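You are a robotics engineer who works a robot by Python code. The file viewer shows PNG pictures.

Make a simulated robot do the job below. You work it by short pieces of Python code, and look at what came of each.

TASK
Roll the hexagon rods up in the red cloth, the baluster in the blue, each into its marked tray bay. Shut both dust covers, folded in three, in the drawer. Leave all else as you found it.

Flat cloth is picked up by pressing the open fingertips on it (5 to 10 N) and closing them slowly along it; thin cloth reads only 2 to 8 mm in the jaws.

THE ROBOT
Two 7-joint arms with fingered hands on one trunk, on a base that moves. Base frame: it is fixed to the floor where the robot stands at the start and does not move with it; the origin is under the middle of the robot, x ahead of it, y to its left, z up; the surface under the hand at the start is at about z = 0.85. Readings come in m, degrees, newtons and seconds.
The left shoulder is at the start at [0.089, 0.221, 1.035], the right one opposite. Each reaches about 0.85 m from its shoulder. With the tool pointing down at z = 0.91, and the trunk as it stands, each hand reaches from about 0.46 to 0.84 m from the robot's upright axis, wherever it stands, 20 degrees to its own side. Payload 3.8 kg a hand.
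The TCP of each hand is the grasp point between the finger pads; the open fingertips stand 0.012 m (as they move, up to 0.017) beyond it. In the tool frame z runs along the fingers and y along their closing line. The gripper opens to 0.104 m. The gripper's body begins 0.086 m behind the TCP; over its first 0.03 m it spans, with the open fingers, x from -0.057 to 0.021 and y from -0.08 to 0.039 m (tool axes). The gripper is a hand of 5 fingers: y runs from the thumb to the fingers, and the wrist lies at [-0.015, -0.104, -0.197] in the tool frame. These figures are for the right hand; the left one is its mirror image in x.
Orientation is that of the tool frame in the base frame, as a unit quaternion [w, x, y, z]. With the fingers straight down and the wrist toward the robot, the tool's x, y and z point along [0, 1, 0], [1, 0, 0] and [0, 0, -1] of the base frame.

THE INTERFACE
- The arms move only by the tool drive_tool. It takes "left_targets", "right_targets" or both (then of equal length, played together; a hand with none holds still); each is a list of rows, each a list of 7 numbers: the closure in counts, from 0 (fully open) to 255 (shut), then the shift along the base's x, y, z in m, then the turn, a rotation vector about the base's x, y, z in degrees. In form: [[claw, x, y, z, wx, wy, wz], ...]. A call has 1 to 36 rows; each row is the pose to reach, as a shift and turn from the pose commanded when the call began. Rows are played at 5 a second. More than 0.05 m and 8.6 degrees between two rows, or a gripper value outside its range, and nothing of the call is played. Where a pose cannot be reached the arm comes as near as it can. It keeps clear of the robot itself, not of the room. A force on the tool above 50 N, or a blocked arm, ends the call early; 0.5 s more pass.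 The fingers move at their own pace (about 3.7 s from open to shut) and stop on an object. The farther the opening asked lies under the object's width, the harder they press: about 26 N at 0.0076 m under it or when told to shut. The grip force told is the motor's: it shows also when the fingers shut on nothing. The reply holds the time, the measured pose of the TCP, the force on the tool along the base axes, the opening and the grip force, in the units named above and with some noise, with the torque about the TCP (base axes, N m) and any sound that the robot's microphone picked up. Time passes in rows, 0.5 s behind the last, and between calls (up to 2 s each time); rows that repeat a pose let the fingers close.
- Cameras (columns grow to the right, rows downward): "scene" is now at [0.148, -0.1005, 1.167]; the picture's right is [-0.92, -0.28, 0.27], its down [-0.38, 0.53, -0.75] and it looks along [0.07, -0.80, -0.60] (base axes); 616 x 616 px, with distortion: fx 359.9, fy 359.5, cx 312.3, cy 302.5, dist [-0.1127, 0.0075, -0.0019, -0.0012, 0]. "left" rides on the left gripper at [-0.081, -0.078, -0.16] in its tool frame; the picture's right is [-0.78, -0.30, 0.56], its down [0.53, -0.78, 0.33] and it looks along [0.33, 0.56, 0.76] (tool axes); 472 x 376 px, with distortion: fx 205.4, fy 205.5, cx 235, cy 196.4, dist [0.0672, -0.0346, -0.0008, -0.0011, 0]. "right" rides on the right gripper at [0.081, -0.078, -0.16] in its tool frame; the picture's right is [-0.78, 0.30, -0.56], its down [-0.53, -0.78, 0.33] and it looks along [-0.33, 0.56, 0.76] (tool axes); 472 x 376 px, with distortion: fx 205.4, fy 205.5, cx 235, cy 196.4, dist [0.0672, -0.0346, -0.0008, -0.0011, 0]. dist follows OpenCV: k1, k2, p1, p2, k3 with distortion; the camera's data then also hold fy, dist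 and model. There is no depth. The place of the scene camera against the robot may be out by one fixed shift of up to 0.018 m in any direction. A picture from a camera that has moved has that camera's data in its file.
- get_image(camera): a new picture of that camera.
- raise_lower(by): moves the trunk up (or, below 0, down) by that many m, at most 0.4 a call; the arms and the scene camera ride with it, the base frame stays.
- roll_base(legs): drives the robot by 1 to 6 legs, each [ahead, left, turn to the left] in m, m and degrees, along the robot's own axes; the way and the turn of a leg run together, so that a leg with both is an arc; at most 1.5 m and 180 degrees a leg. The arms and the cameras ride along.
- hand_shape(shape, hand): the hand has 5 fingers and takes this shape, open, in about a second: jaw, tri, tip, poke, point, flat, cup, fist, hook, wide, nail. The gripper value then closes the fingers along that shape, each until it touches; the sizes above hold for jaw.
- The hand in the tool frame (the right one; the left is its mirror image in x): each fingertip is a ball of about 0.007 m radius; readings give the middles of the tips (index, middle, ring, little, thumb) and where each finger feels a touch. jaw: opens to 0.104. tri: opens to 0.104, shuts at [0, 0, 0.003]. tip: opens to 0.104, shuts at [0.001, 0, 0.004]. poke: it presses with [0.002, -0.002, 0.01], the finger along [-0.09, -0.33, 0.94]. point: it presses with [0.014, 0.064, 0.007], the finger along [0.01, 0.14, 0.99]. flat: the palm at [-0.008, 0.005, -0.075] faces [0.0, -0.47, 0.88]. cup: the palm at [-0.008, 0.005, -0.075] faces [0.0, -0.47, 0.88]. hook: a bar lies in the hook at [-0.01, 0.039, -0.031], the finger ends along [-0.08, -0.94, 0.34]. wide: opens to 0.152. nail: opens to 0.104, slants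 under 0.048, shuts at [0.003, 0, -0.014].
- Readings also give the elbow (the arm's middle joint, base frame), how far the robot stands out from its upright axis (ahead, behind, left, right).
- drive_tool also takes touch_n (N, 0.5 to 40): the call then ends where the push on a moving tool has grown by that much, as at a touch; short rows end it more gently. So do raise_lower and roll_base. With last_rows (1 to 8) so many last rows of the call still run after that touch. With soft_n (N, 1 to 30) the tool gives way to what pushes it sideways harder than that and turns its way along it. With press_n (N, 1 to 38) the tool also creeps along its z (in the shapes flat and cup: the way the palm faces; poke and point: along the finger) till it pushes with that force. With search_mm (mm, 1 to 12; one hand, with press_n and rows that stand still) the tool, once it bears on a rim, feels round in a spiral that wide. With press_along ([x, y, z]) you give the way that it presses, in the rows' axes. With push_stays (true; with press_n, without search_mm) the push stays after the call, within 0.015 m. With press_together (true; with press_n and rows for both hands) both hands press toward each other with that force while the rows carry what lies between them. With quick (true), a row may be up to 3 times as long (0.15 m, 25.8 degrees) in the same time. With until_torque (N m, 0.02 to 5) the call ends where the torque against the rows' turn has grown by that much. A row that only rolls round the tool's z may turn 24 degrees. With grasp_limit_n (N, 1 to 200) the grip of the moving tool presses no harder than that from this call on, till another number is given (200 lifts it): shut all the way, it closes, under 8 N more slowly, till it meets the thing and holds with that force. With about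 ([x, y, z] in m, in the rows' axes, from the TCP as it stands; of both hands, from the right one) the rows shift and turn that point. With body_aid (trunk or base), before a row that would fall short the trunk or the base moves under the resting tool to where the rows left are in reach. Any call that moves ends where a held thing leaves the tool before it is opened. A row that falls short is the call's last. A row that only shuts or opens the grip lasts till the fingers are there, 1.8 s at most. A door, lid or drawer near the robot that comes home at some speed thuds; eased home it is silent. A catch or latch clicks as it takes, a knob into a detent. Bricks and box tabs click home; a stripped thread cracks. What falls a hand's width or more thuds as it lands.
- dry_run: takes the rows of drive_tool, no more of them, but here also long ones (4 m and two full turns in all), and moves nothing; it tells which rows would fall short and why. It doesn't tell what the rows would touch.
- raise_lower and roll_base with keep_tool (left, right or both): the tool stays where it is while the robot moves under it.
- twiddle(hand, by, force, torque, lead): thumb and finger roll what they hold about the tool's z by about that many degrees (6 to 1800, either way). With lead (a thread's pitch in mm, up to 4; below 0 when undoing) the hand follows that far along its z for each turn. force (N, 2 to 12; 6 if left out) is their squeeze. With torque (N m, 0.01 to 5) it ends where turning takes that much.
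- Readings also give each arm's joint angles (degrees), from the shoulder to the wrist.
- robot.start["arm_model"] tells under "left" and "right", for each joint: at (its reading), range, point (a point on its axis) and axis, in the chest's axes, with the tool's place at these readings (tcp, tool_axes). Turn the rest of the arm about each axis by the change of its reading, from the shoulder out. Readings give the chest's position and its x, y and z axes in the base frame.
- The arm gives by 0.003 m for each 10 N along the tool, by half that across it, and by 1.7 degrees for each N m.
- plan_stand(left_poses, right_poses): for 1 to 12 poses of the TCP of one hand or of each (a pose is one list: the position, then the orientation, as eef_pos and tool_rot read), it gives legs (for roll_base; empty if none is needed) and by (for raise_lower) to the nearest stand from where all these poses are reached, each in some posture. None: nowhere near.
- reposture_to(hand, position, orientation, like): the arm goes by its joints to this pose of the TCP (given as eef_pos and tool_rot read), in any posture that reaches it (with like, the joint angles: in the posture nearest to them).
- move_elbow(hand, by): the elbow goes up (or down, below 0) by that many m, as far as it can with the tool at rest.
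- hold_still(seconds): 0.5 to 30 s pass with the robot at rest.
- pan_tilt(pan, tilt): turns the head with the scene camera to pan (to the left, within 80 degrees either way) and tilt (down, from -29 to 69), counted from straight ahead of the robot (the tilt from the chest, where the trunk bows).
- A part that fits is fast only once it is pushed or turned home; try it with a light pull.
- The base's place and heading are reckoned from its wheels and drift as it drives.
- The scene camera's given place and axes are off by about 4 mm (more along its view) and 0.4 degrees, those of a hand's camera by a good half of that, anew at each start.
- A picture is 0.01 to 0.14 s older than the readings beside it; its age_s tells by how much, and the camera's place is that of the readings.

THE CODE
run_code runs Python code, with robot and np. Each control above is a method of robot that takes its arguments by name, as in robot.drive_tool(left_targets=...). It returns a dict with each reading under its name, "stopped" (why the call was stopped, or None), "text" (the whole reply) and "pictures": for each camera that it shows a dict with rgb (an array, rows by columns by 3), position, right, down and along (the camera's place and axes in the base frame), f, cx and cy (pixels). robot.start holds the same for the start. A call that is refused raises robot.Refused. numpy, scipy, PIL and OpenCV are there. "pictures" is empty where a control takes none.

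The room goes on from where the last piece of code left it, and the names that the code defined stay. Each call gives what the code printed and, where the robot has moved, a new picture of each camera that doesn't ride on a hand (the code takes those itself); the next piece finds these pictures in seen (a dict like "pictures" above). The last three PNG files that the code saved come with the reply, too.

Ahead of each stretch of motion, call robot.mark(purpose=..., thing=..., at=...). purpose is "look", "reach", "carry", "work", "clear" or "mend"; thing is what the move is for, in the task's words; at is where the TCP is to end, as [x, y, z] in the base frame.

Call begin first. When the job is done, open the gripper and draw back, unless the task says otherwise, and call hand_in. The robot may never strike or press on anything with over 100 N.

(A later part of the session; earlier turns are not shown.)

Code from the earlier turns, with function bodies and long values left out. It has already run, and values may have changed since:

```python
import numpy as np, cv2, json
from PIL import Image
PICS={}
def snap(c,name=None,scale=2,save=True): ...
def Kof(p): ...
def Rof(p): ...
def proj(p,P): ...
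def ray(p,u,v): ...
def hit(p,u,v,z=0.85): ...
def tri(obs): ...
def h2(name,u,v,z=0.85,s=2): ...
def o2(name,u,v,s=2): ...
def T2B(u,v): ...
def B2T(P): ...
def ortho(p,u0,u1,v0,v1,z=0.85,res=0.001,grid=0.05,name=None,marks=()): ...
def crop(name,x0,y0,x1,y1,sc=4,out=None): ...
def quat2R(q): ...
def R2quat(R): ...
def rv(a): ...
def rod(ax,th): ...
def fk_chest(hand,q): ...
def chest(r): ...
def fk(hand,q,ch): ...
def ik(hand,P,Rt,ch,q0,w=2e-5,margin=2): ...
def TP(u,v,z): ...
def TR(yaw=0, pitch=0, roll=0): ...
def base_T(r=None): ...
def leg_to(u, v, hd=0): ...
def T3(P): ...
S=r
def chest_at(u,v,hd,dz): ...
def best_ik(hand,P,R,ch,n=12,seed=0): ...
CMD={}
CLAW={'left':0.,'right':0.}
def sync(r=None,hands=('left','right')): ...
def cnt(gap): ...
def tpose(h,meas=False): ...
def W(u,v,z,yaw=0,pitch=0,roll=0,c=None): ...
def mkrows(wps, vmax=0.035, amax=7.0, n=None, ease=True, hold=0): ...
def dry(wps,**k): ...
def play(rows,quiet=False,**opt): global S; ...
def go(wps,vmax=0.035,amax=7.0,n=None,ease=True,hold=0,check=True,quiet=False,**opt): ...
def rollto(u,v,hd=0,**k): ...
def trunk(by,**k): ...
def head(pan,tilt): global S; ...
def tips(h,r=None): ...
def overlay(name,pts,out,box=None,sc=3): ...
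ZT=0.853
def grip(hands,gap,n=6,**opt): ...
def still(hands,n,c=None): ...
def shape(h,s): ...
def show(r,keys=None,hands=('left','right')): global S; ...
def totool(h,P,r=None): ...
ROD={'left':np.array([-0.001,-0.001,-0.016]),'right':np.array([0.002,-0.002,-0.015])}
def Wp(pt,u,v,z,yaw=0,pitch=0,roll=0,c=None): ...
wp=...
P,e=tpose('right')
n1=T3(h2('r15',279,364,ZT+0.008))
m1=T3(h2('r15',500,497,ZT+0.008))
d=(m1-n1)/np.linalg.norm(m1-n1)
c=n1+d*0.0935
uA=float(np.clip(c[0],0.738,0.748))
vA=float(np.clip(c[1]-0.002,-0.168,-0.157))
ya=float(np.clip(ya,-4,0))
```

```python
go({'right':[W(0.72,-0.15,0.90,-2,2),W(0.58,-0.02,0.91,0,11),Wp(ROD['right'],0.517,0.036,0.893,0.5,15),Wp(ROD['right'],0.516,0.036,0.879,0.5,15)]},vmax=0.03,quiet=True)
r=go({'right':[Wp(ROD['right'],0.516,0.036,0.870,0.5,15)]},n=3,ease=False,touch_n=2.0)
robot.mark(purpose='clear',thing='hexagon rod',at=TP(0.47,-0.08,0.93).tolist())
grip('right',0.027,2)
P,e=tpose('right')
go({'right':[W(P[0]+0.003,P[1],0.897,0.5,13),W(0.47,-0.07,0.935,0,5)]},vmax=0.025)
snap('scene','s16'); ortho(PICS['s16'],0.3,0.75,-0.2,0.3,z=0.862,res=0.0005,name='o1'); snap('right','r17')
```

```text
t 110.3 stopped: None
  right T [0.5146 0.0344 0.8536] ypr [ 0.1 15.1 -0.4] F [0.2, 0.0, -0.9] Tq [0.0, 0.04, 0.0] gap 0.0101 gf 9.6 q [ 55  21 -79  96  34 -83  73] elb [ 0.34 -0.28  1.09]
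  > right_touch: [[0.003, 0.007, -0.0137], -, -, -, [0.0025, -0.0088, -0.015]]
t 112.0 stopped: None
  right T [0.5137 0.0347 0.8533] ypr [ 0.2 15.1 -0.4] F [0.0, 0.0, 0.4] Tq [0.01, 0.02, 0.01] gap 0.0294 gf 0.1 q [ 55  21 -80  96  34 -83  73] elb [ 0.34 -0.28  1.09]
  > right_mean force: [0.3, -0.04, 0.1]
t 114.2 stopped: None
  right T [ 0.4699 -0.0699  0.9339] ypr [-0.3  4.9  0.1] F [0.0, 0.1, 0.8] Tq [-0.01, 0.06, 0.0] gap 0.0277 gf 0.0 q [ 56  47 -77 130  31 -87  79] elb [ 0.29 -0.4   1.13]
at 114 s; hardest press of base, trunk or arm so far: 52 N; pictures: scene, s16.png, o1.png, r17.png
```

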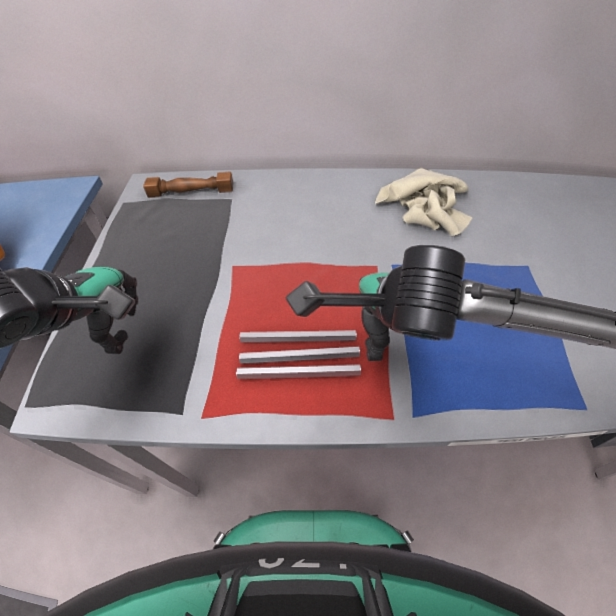

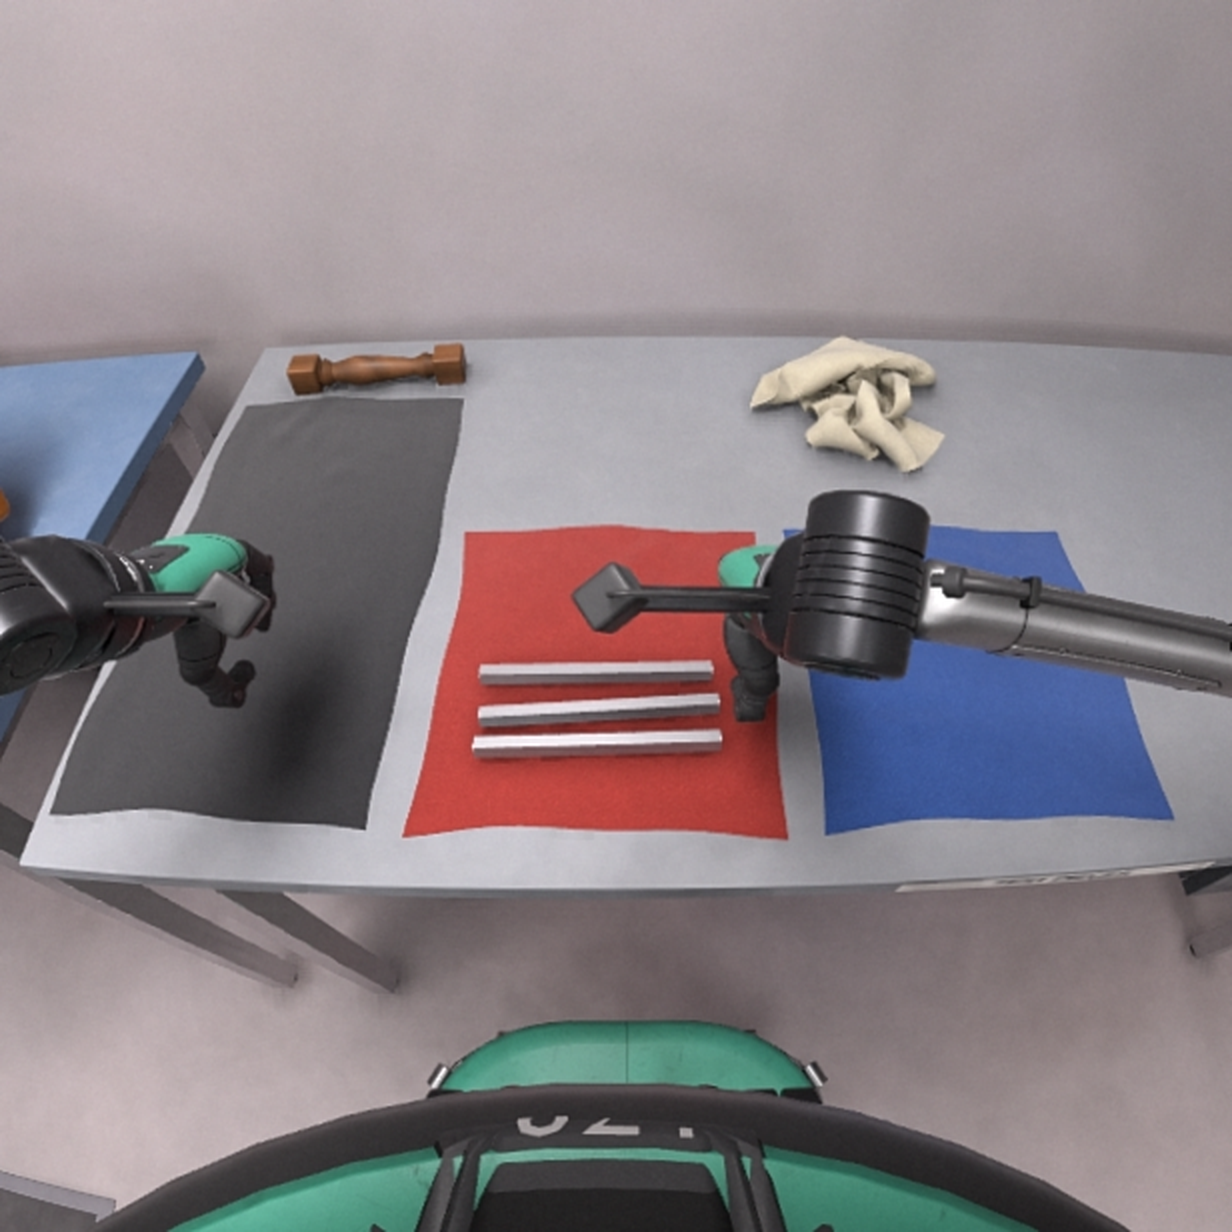

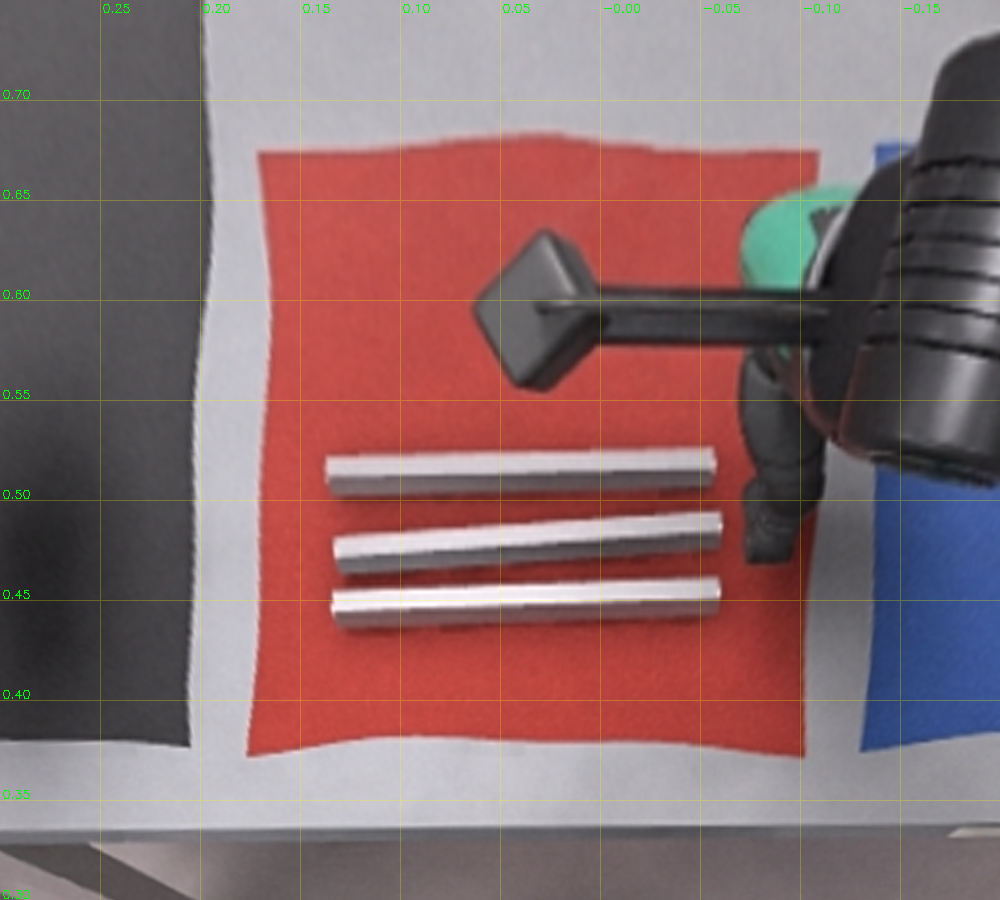

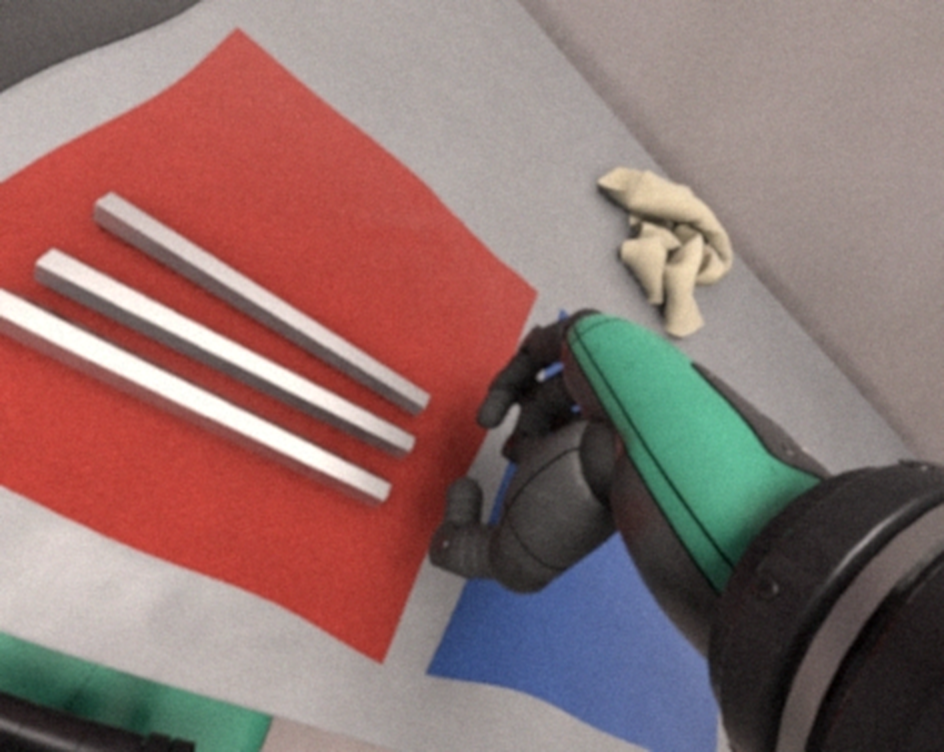

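```python
robot.mark(purpose='reach',thing='near edge of the red cloth',at=TP(0.411,-0.08,0.866).tolist())
shape('left','jaw'); shape('right','jaw')
wp={'left':[W(0.43,0.19,0.92,-3,-1,c=cnt(0.05)),W(0.411,0.154,0.885,-5,-1.5,c=cnt(0.03))],
    'right':[W(0.43,-0.078,0.915,3,0,c=cnt(0.05)),W(0.411,-0.080,0.885,5,-1.5,c=cnt(0.03))]}
go(wp,vmax=0.015,grasp_limit_n=200,hold=1)
snap('left','l18'); snap('right','r18'); snap('scene','s18',save=False)
for h,n in (('left','l18'),('right','r18')):
    t=tips(h).copy(); t[:,2]=ZT+0.002; print(np.array([T3(x) for x in t])); overlay(n,t[[0,1,2,4]],n,sc=2)
```

```text
t 115.1 stopped: None
  left T [0.4711 0.2672 0.9497] ypr [ 0.2  0.3 -0. ] F [-0.4, -0.1, -0.2] Tq [0.02, -0.09, 0.02] gap 0.0958 gf 0.1 q [ -8  58  -6 137  31 -75  43] elb [0.11 0.48 1.1 ]
[[-0.0056, 0.0569, 0.0036], [0.011, 0.0555, 0.0036], [0.0274, 0.0529, 0.0014], [0.0423, 0.0479, -0.0152], [-0.0011, -0.0575, 0.0013]]
t 116.2 stopped: None
  right T [ 0.47   -0.0694  0.9336] ypr [-0.3  5.1 -0. ] F [0.3, 0.4, 0.5] Tq [-0.04, 0.07, -0.02] gap 0.0958 gf 0.0 q [ 56  47 -77 129  31 -88  78] elb [ 0.29 -0.4   1.13]
[[0.0056, 0.0554, 0.0035], [-0.0106, 0.0563, 0.0041], [-0.0273, 0.0508, 0.0019], [-0.0437, 0.0453, -0.0142], [0.0026, -0.0576, 0.0027]]
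t 119.9 stopped: None
  left T [0.4126 0.1511 0.885 ] ypr [-4.7 -1.2 -0.3] F [-0.3, -0.1, 0.3] Tq [0.02, -0.01, 0.01] gap 0.0308 gf 0.1 q [ -7  44 -33 140   2 -76  49] elb [0.1  0.43 1.04]
  right T [ 0.4111 -0.0802  0.8831] ypr [ 4.7 -1.4 -0.3] F [-0.1, 0.2, 0.6] Tq [-0.03, 0.03, 0.0] gap 0.0291 gf 0.1 q [ 46  54 -86 138   8 -81  83] elb [ 0.25 -0.43  1.12]
[[0.4341 0.1432 0.855 ]
 [0.4352 0.1599 0.855 ]
 [0.4382 0.1758 0.855 ]
 [0.4406 0.1916 0.855 ]
 [0.3889 0.153  0.855 ]]
[[ 0.4313 -0.0725  0.855 ]
 [ 0.434  -0.0893  0.855 ]
 [ 0.4367 -0.1049  0.855 ]
 [ 0.4393 -0.1209  0.855 ]
 [ 0.389  -0.0822  0.855 ]]
at 120 s; hardest press of base, trunk or arm so far: 52 N; pictures: scene, l18.png, r18.png
```

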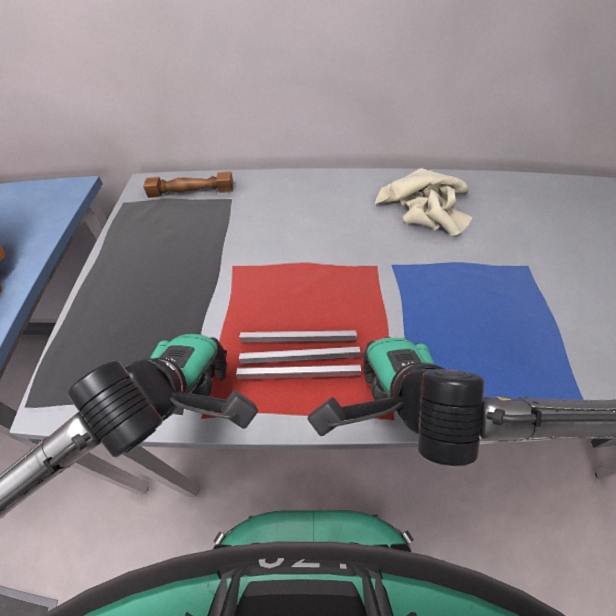

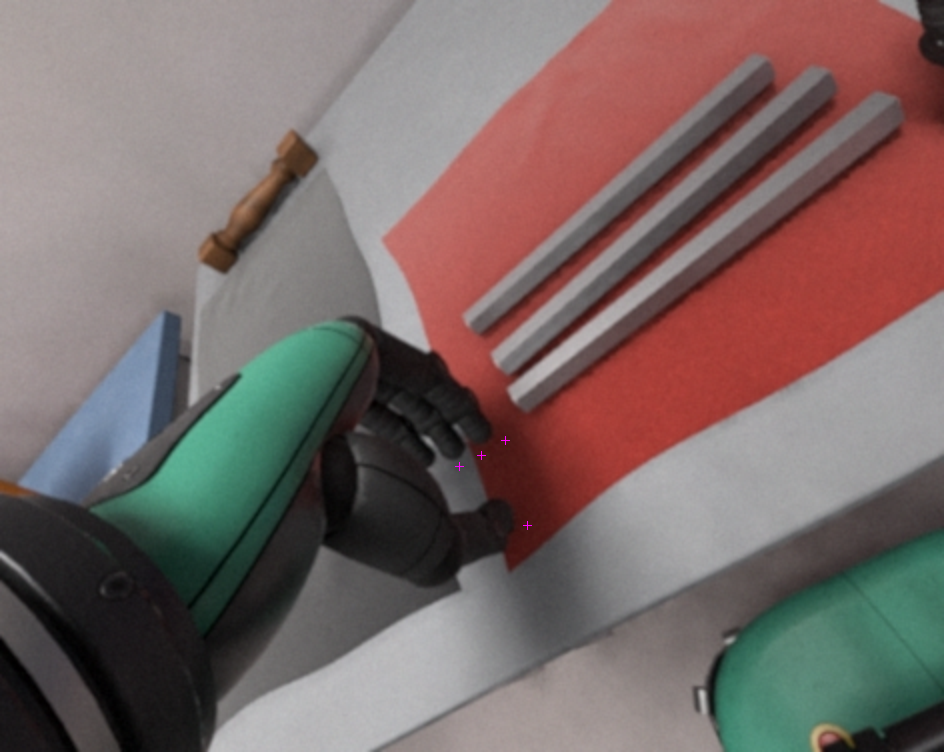

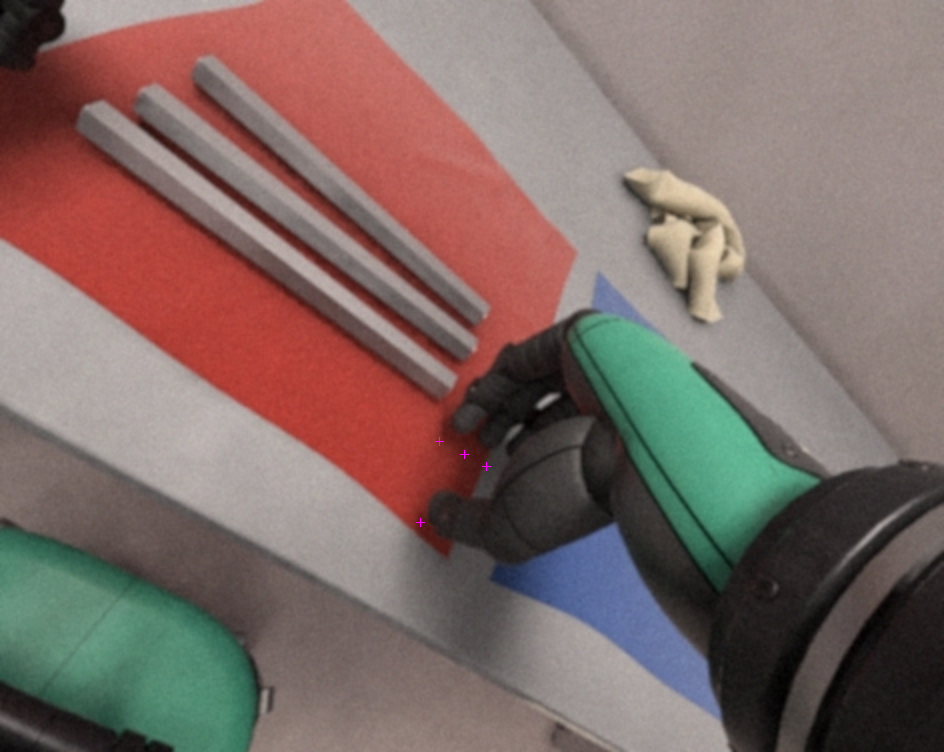

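```python
go({'left':[W(0.409,0.150,0.869,-5,-1.5)],'right':[W(0.412,-0.078,0.869,5,-1.5)]},vmax=0.01,quiet=True)
r=play(still(['left','right'],5),press_n=7)
def pinch(hands,n=10,shift=0.0,press=7,hold=3,**opt):
    rows={}
    for h in hands:
        y=CMD[h][1][:,1].copy(); y[2]=0; y/=np.linalg.norm(y)
        sh=shift[h] if isinstance(shift,dict) else shift
        f=np.concatenate([np.arange(1,n+1)/n,np.ones(hold)])
        rows[h]=np.column_stack([CLAW[h]+(255-CLAW[h])*f,np.outer(f,y*sh),np.zeros((len(f),3))])
    return play(rows,press_n=press,**opt)
pinch(['left','right'],10,0.011)
print(S['left_fingertips'],S['right_fingertips'])
snap('left','l19'); snap('right','r19')
```

```text
t 123.1 stopped: None
  left T [0.4101 0.146  0.8644] ypr [-4.7 -1.1 -0.4] F [-0.7, -0.2, 6.2] Tq [0.05, 0.12, 0.02] gap 0.0316 gf 0.1 q [ -8  43 -35 137  -1 -73  50] elb [0.09 0.42 1.03]
  right T [ 0.4116 -0.0779  0.8642] ypr [ 4.9 -1.3 -0.1] F [-1.1, -0.6, 5.5] Tq [0.04, 0.11, 0.02] gap 0.03 gf 0.1 q [ 46  53 -89 134   6 -79  84] elb [ 0.25 -0.42  1.11]
  > left_mean force: [-0.58, 0.1, 5.14]
  > left_touch: [-, -, -, -, [-0.0034, -0.0255, 0.0122]]
  > right_mean force: [-0.79, -0.26, 5.12]
  > right_touch: [-, -, -, -, [0.0024, -0.0264, 0.0121]]
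t 126.2 stopped: None
  left T [0.4212 0.1441 0.8629] ypr [-4.9 -1.5 -0.5] F [-1.7, -0.6, 7.5] Tq [-0.1, -0.06, -0.04] gap 0.0045 gf 26.1 q [ -6  42 -35 135   0 -73  49] elb [0.1  0.42 1.03]
  right T [ 0.4231 -0.0779  0.8623] ypr [ 4.8 -1.7 -0.3] F [-0.1, 0.8, 7.9] Tq [-0.02, -0.01, -0.01] gap 0.002 gf 26.1 q [ 46  52 -88 132   7 -78  84] elb [ 0.25 -0.42  1.11]
  > left_mean force: [-1.6, -0.54, 7.36]
  > right_mean force: [-0.36, 0.26, 7.03]
[[-0.0051, 0.0085, 0.0032], [0.0104, 0.007, 0.0015], [0.0277, 0.0055, -0.0003], [0.0432, 0.0074, -0.0126], [0.0028, 0.0051, -0.002]] [[0.0088, 0.0033, 0.002], [-0.0108, 0.008, 0.0032], [-0.0267, 0.0026, 0.0013], [-0.043, 0.0048, -0.0123], [0.0007, 0.0059, -0.0028]]
at 127 s; hardest press of base, trunk or arm so far: 52 N; pictures: scene, l19.png, r19.png
```

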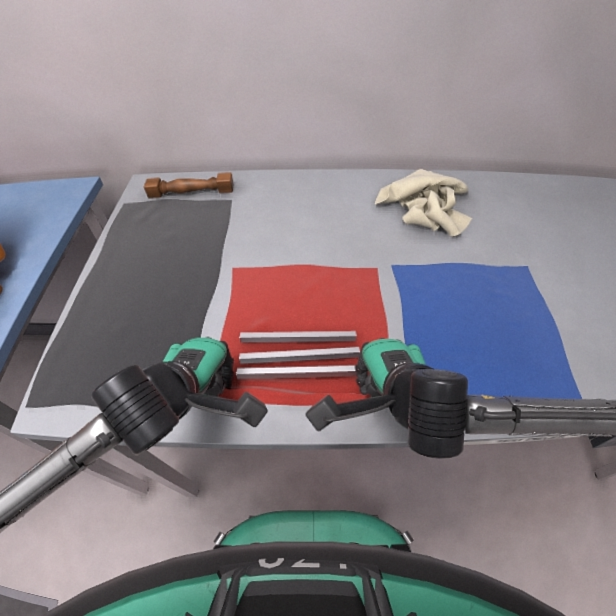

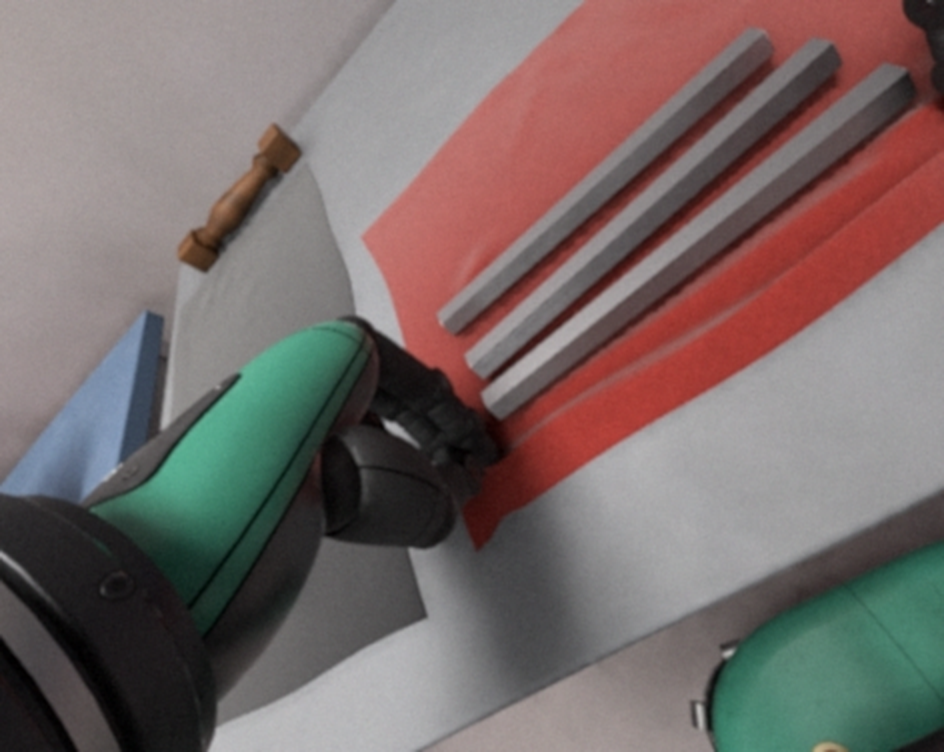

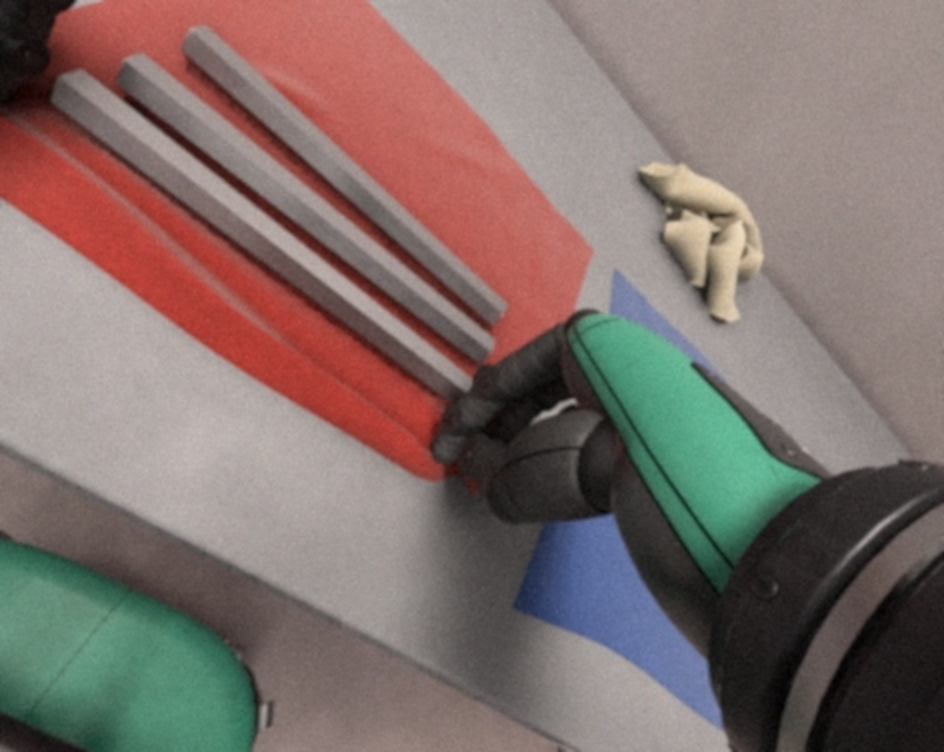

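```python
robot.mark(purpose='work',thing='fold the red cloth over the rods',at=TP(0.54,-0.078,0.87).tolist())
go({'left':[W(0.432,0.145,0.888,-5,0)],'right':[W(0.434,-0.078,0.888,5,0)]},vmax=0.008)
snap('left','l20'); snap('right','r20')
```

```text
t 127.8 stopped: stopped in row 4 (left hand): the held thing left the tool; the commanded pose is now the measured one
  left T [0.4299 0.1462 0.8782] ypr [-4.8 -0.3  0.5] F [-0.4, -0.1, 0.0] Tq [0.01, -0.06, 0.01] gap 0.0 gf 1.9 q [ -3  41 -34 136   3 -78  47] elb [0.11 0.41 1.02]
  right T [ 0.4316 -0.0771  0.8792] ypr [ 4.8 -0.1  0.1] F [0.1, -0.1, -0.1] Tq [0.0, 0.01, 0.01] gap 0.0 gf 26.3 q [ 48  52 -85 133  12 -79  82] elb [ 0.26 -0.42  1.12]
at 128 s; hardest press of base, trunk or arm so far: 52 N; pictures: scene, l20.png, r20.png
```

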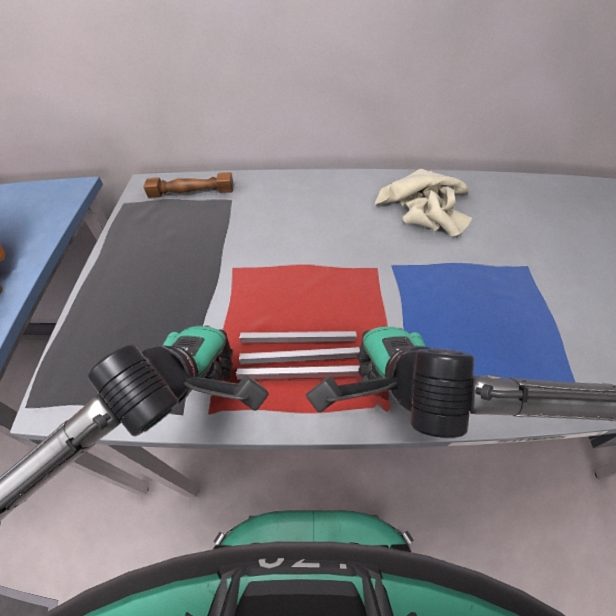

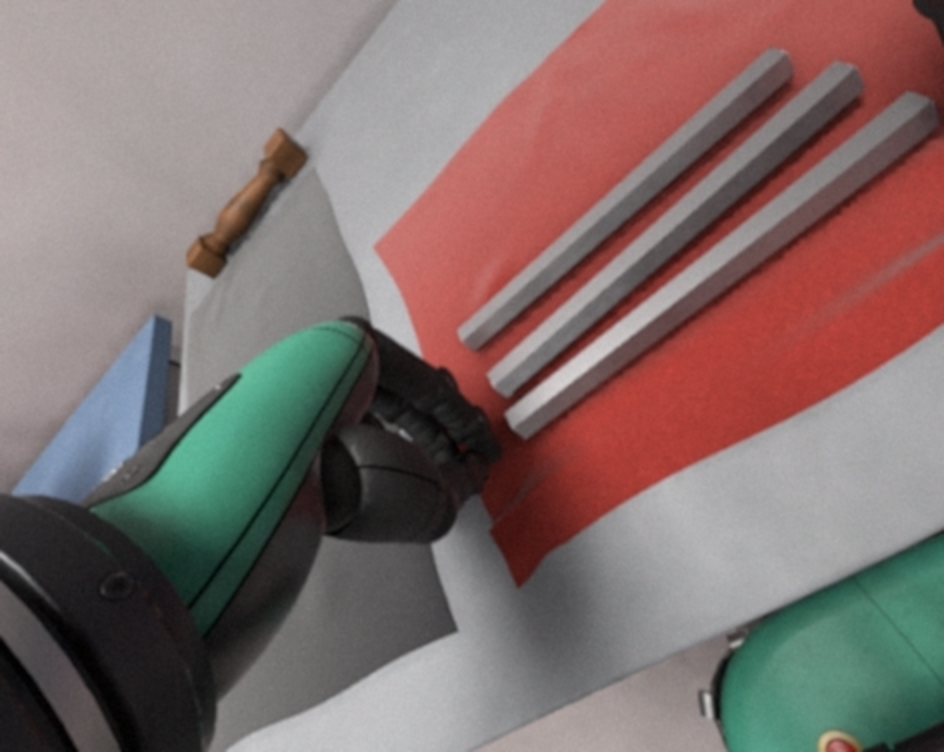

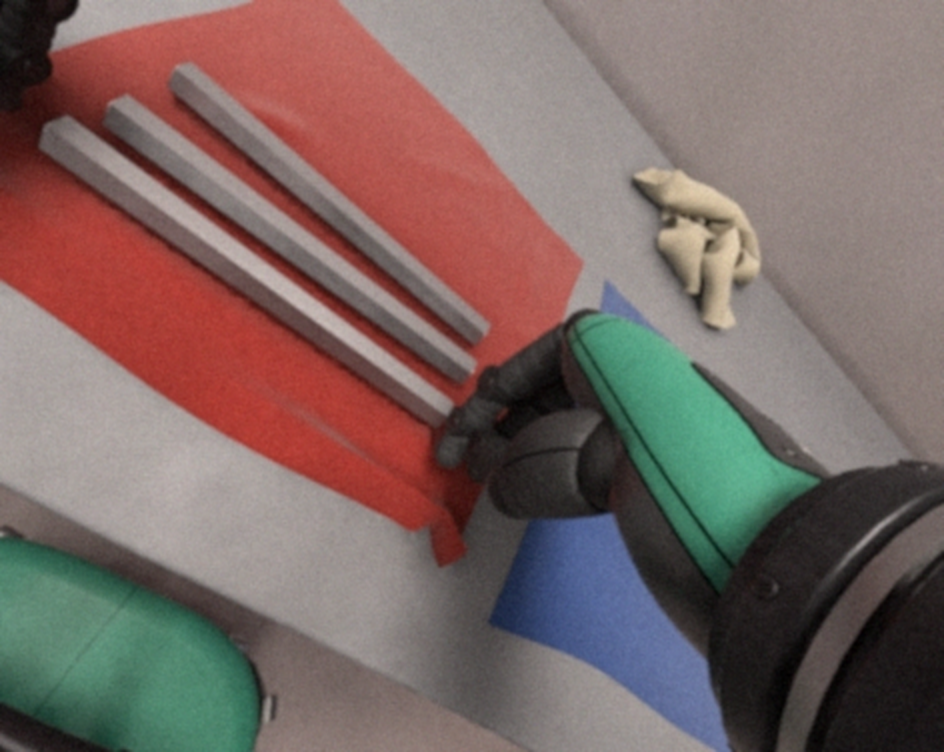

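```python
sync()
crop('r20',150,170,290,300,7,'c1'); crop('l20',200,180,340,310,7,'c2')
a=ortho(PICS['l20'],0.33,0.53,0.03,0.23,z=0.854,res=0.0004,grid=0.02); b=ortho(PICS['r20'],0.33,0.53,-0.16,0.04,z=0.854,res=0.0004,grid=0.02)
Image.fromarray(np.hstack([a,b])).save('o1.png')
print(S['left_fingertips'],S['right_fingertips'])
```

```text
[[-0.0062, 0.0091, 0.0038], [0.0103, 0.006, 0.0042], [0.0276, 0.0021, 0.0002], [0.0423, 0.0043, -0.012], [0.0008, -0.0002, 0.0009]] [[0.0089, -0.0009, 0.0011], [-0.0105, 0.002, 0.0008], [-0.0264, 0.0018, -0.0007], [-0.0432, 0.0035, -0.0121], [0.0002, 0.0124, -0.0062]]
at 128 s; hardest press of base, trunk or arm so far: 52 N; pictures: c1.png, c2.png, o1.png
```

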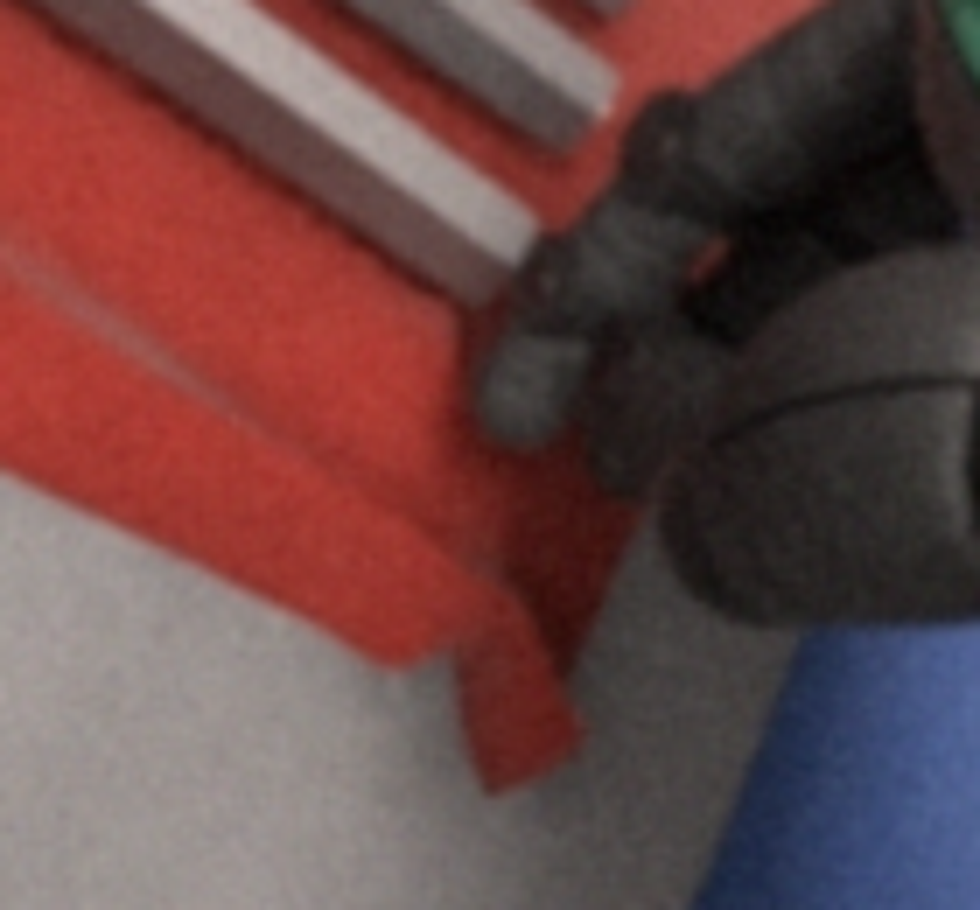

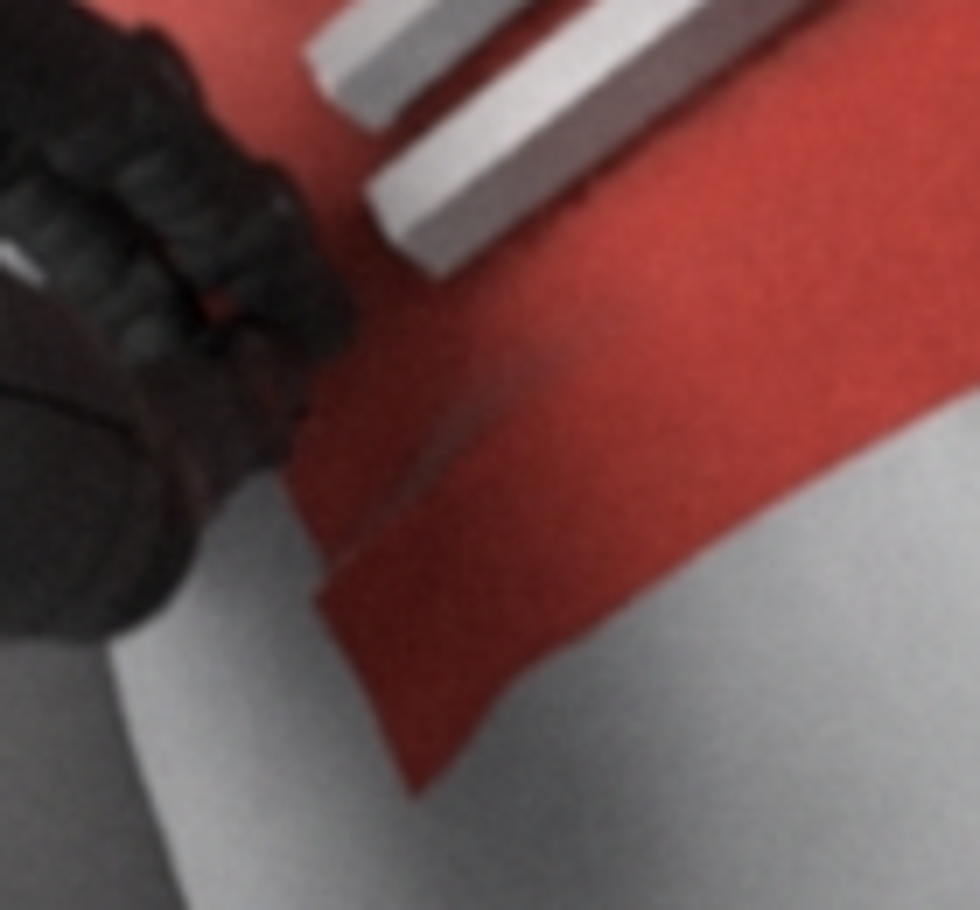

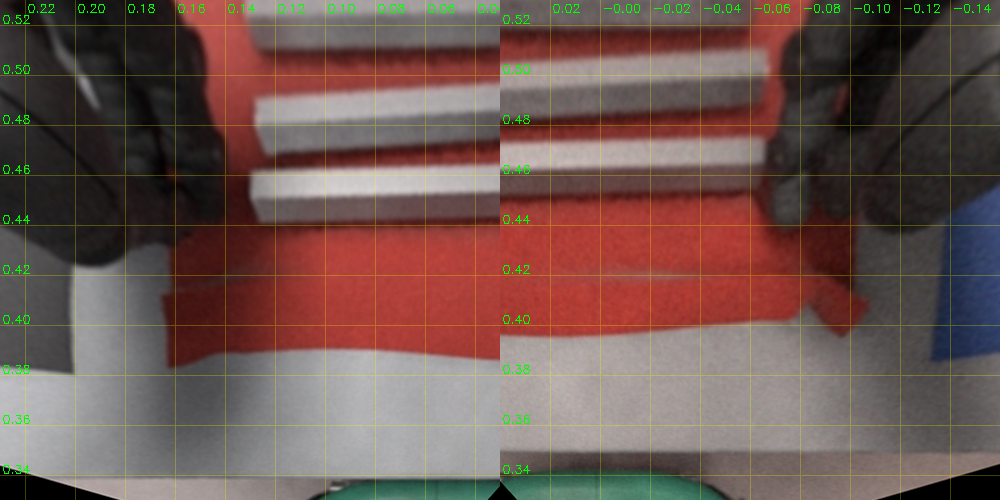

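```python
robot.mark(purpose='mend',thing='near edge of the red cloth',at=TP(0.434,-0.086,0.864).tolist())
go({'left':[W(0.425,0.151,0.884,-2,-0.5,c=cnt(0.052))],'right':[W(0.433,-0.086,0.884,0,-0.5,c=cnt(0.052))]},n=2,hold=2)
go({'left':[W(0.425,0.151,0.867,-2,-0.5)],'right':[W(0.433,-0.086,0.867,0,-0.5)]},vmax=0.01,quiet=True)
r=play(still(['left','right'],5),press_n=8)
snap('left','l21'); snap('right','r21')
a=crop('l21',180,160,340,320,4); b=crop('r21',140,160,300,320,4); Image.fromarray(np.hstack([a,b])).save('c1.png')
```

```text
t 129.2 stopped: None
  left T [0.4254 0.1513 0.8841] ypr [-2.3 -0.3 -0.1] F [-0.2, 0.4, -0.1] Tq [-0.06, -0.03, -0.02] gap 0.0496 gf 0.1 q [ -4  41 -33 137   2 -79  49] elb [0.11 0.42 1.03]
  right T [ 0.4327 -0.0865  0.8842] ypr [ 0.1 -0.6  0.1] F [0.1, 0.1, 0.1] Tq [-0.01, 0.02, -0.01] gap 0.051 gf 0.1 q [ 47  53 -84 134  12 -82  85] elb [ 0.25 -0.42  1.12]
  > left_mean force: [-0.32, 0.25, -0.05]
  > right_mean force: [0.03, 0.13, 0.03]
t 131.5 stopped: None
  left T [0.4254 0.1504 0.8643] ypr [-2.3 -0.5 -0.1] F [-0.9, 0.9, 8.2] Tq [0.07, 0.07, 0.0] gap 0.0524 gf 0.0 q [ -5  41 -34 135   0 -76  49] elb [0.1  0.41 1.02]
  right T [ 0.4336 -0.0855  0.8636] ypr [ 0.2 -0.7  0.2] F [-0.6, -1.2, 7.5] Tq [-0.01, 0.03, 0.03] gap 0.0521 gf 0.2 q [ 45  52 -85 131   9 -80  85] elb [ 0.25 -0.42  1.11]
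  > left_mean force: [-0.33, 0.11, 6.55]
  > right_mean force: [0.17, -0.17, 5.97]
  > right_touch: [-, -, -, -, [0.0033, -0.0382, 0.012]]
at 132 s; hardest press of base, trunk or arm so far: 52 N; pictures: scene, l21.png, r21.png, c1.png
```

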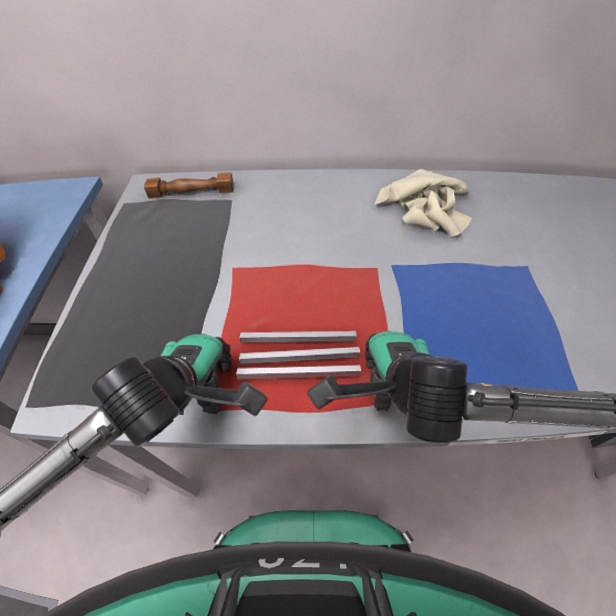

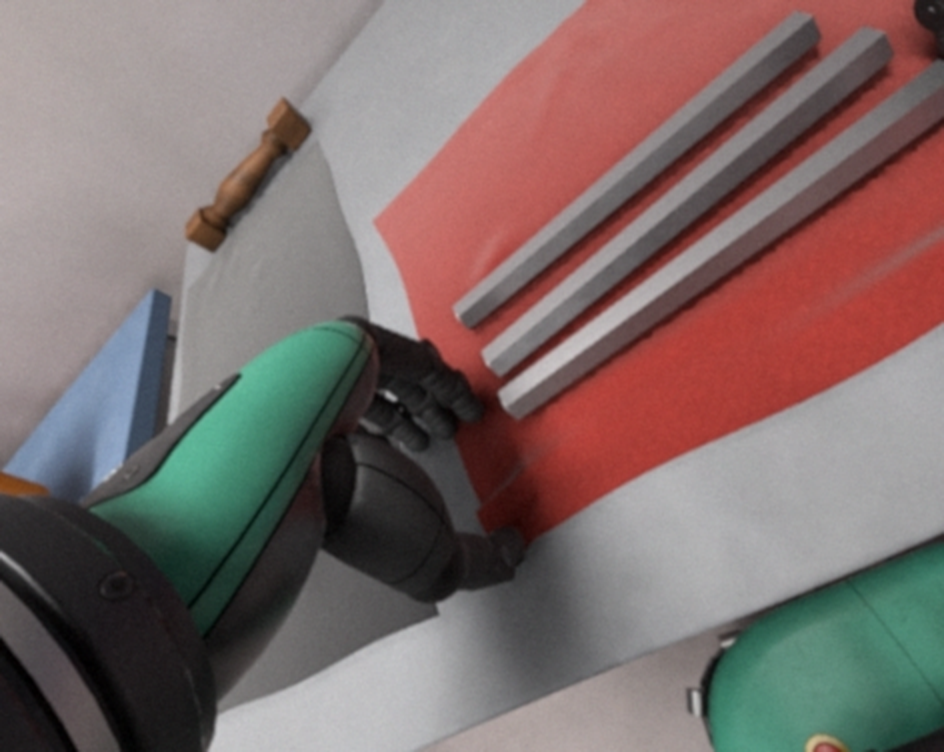

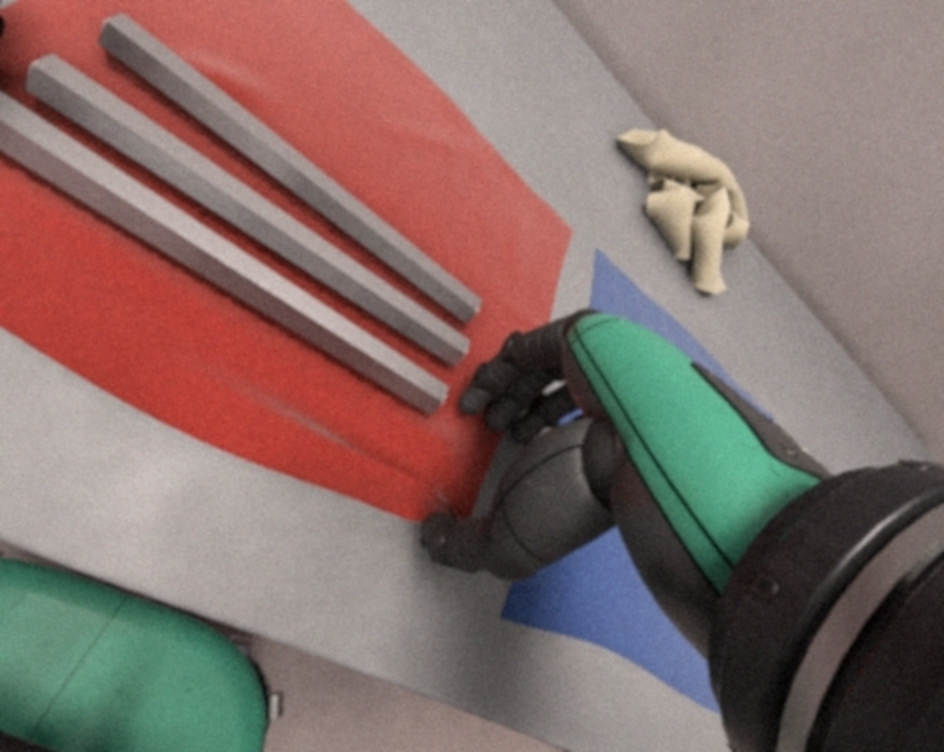

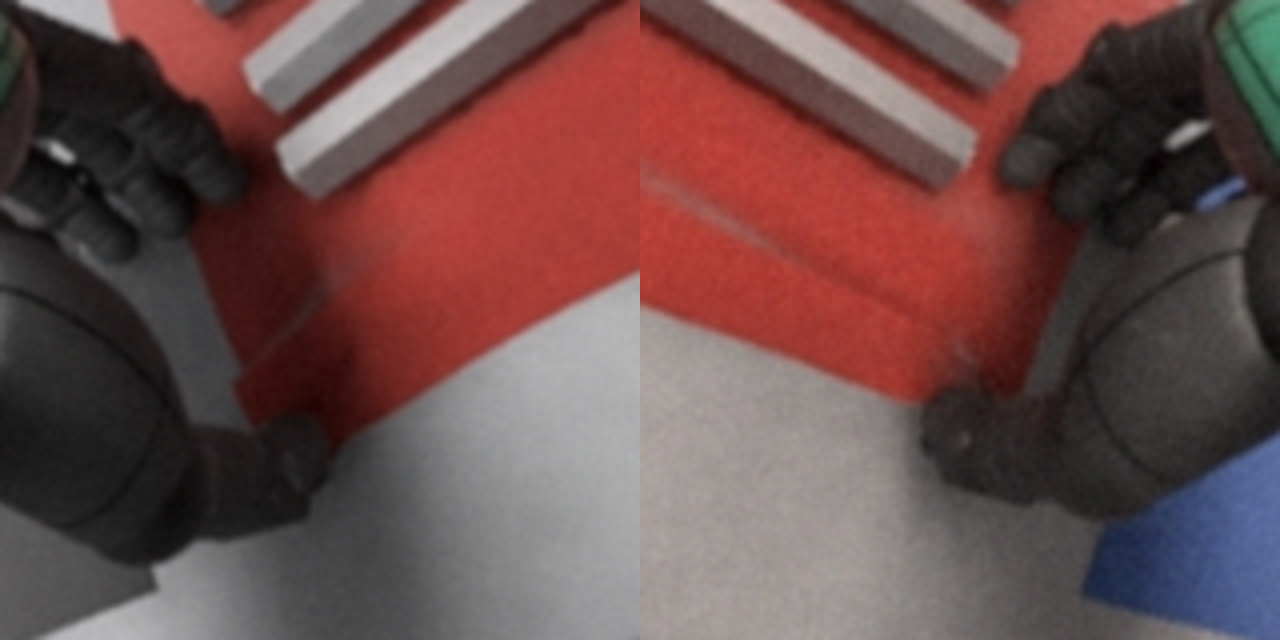

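```python
def closeto(hands,gap,n=10,shift=0.0,press=7,hold=0,**opt):
    rows={}; c=cnt(gap)
    for h in hands:
        y=CMD[h][1][:,1].copy(); y[2]=0; y/=np.linalg.norm(y)
        sh=shift[h] if isinstance(shift,dict) else shift
        f=np.concatenate([np.arange(1,n+1)/n,np.ones(hold)])
        rows[h]=np.column_stack([CLAW[h]+(c-CLAW[h])*f,np.outer(f,y*sh),np.zeros((len(f),3))])
    if press: opt['press_n']=press
    return play(rows,**opt)
def both(n,box=(170,140,350,320),sc=4):
    snap('left','l'+n,save=False); snap('right','r'+n,save=False)
    x0,y0,x1,y1=box
    a=crop('l'+n,x0,y0,x1,y1,sc); b=crop('r'+n,472-x1,y0,472-x0,y1,sc); Image.fromarray(np.hstack([a,b])).save('h'+n+'.png')
closeto(['left','right'],0.014,10,0.014,7)
both('22')
```

```text
t 134.0 stopped: None
  left T [0.4387 0.1499 0.8629] ypr [-2.3 -0.7 -0.2] F [-1.3, 0.6, 6.6] Tq [-0.06, -0.07, -0.01] gap 0.0143 gf 11.1 q [ -3  40 -34 132   1 -75  48] elb [0.11 0.41 1.02]
  right T [ 0.4461 -0.085   0.862 ] ypr [ 0.2 -0.8  0.3] F [-1.7, 0.6, 5.5] Tq [-0.03, -0.17, -0.02] gap 0.0146 gf 13.7 q [ 46  51 -84 129  10 -78  84] elb [ 0.25 -0.42  1.11]
  > left_touch: [[-0.0099, 0.0116, 0.0112], -, -, -, -]
  > right_touch: [[0.0104, 0.012, 0.0099], -, -, -, -]
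at 134 s; hardest press of base, trunk or arm so far: 52 N; pictures: scene, h22.png
```

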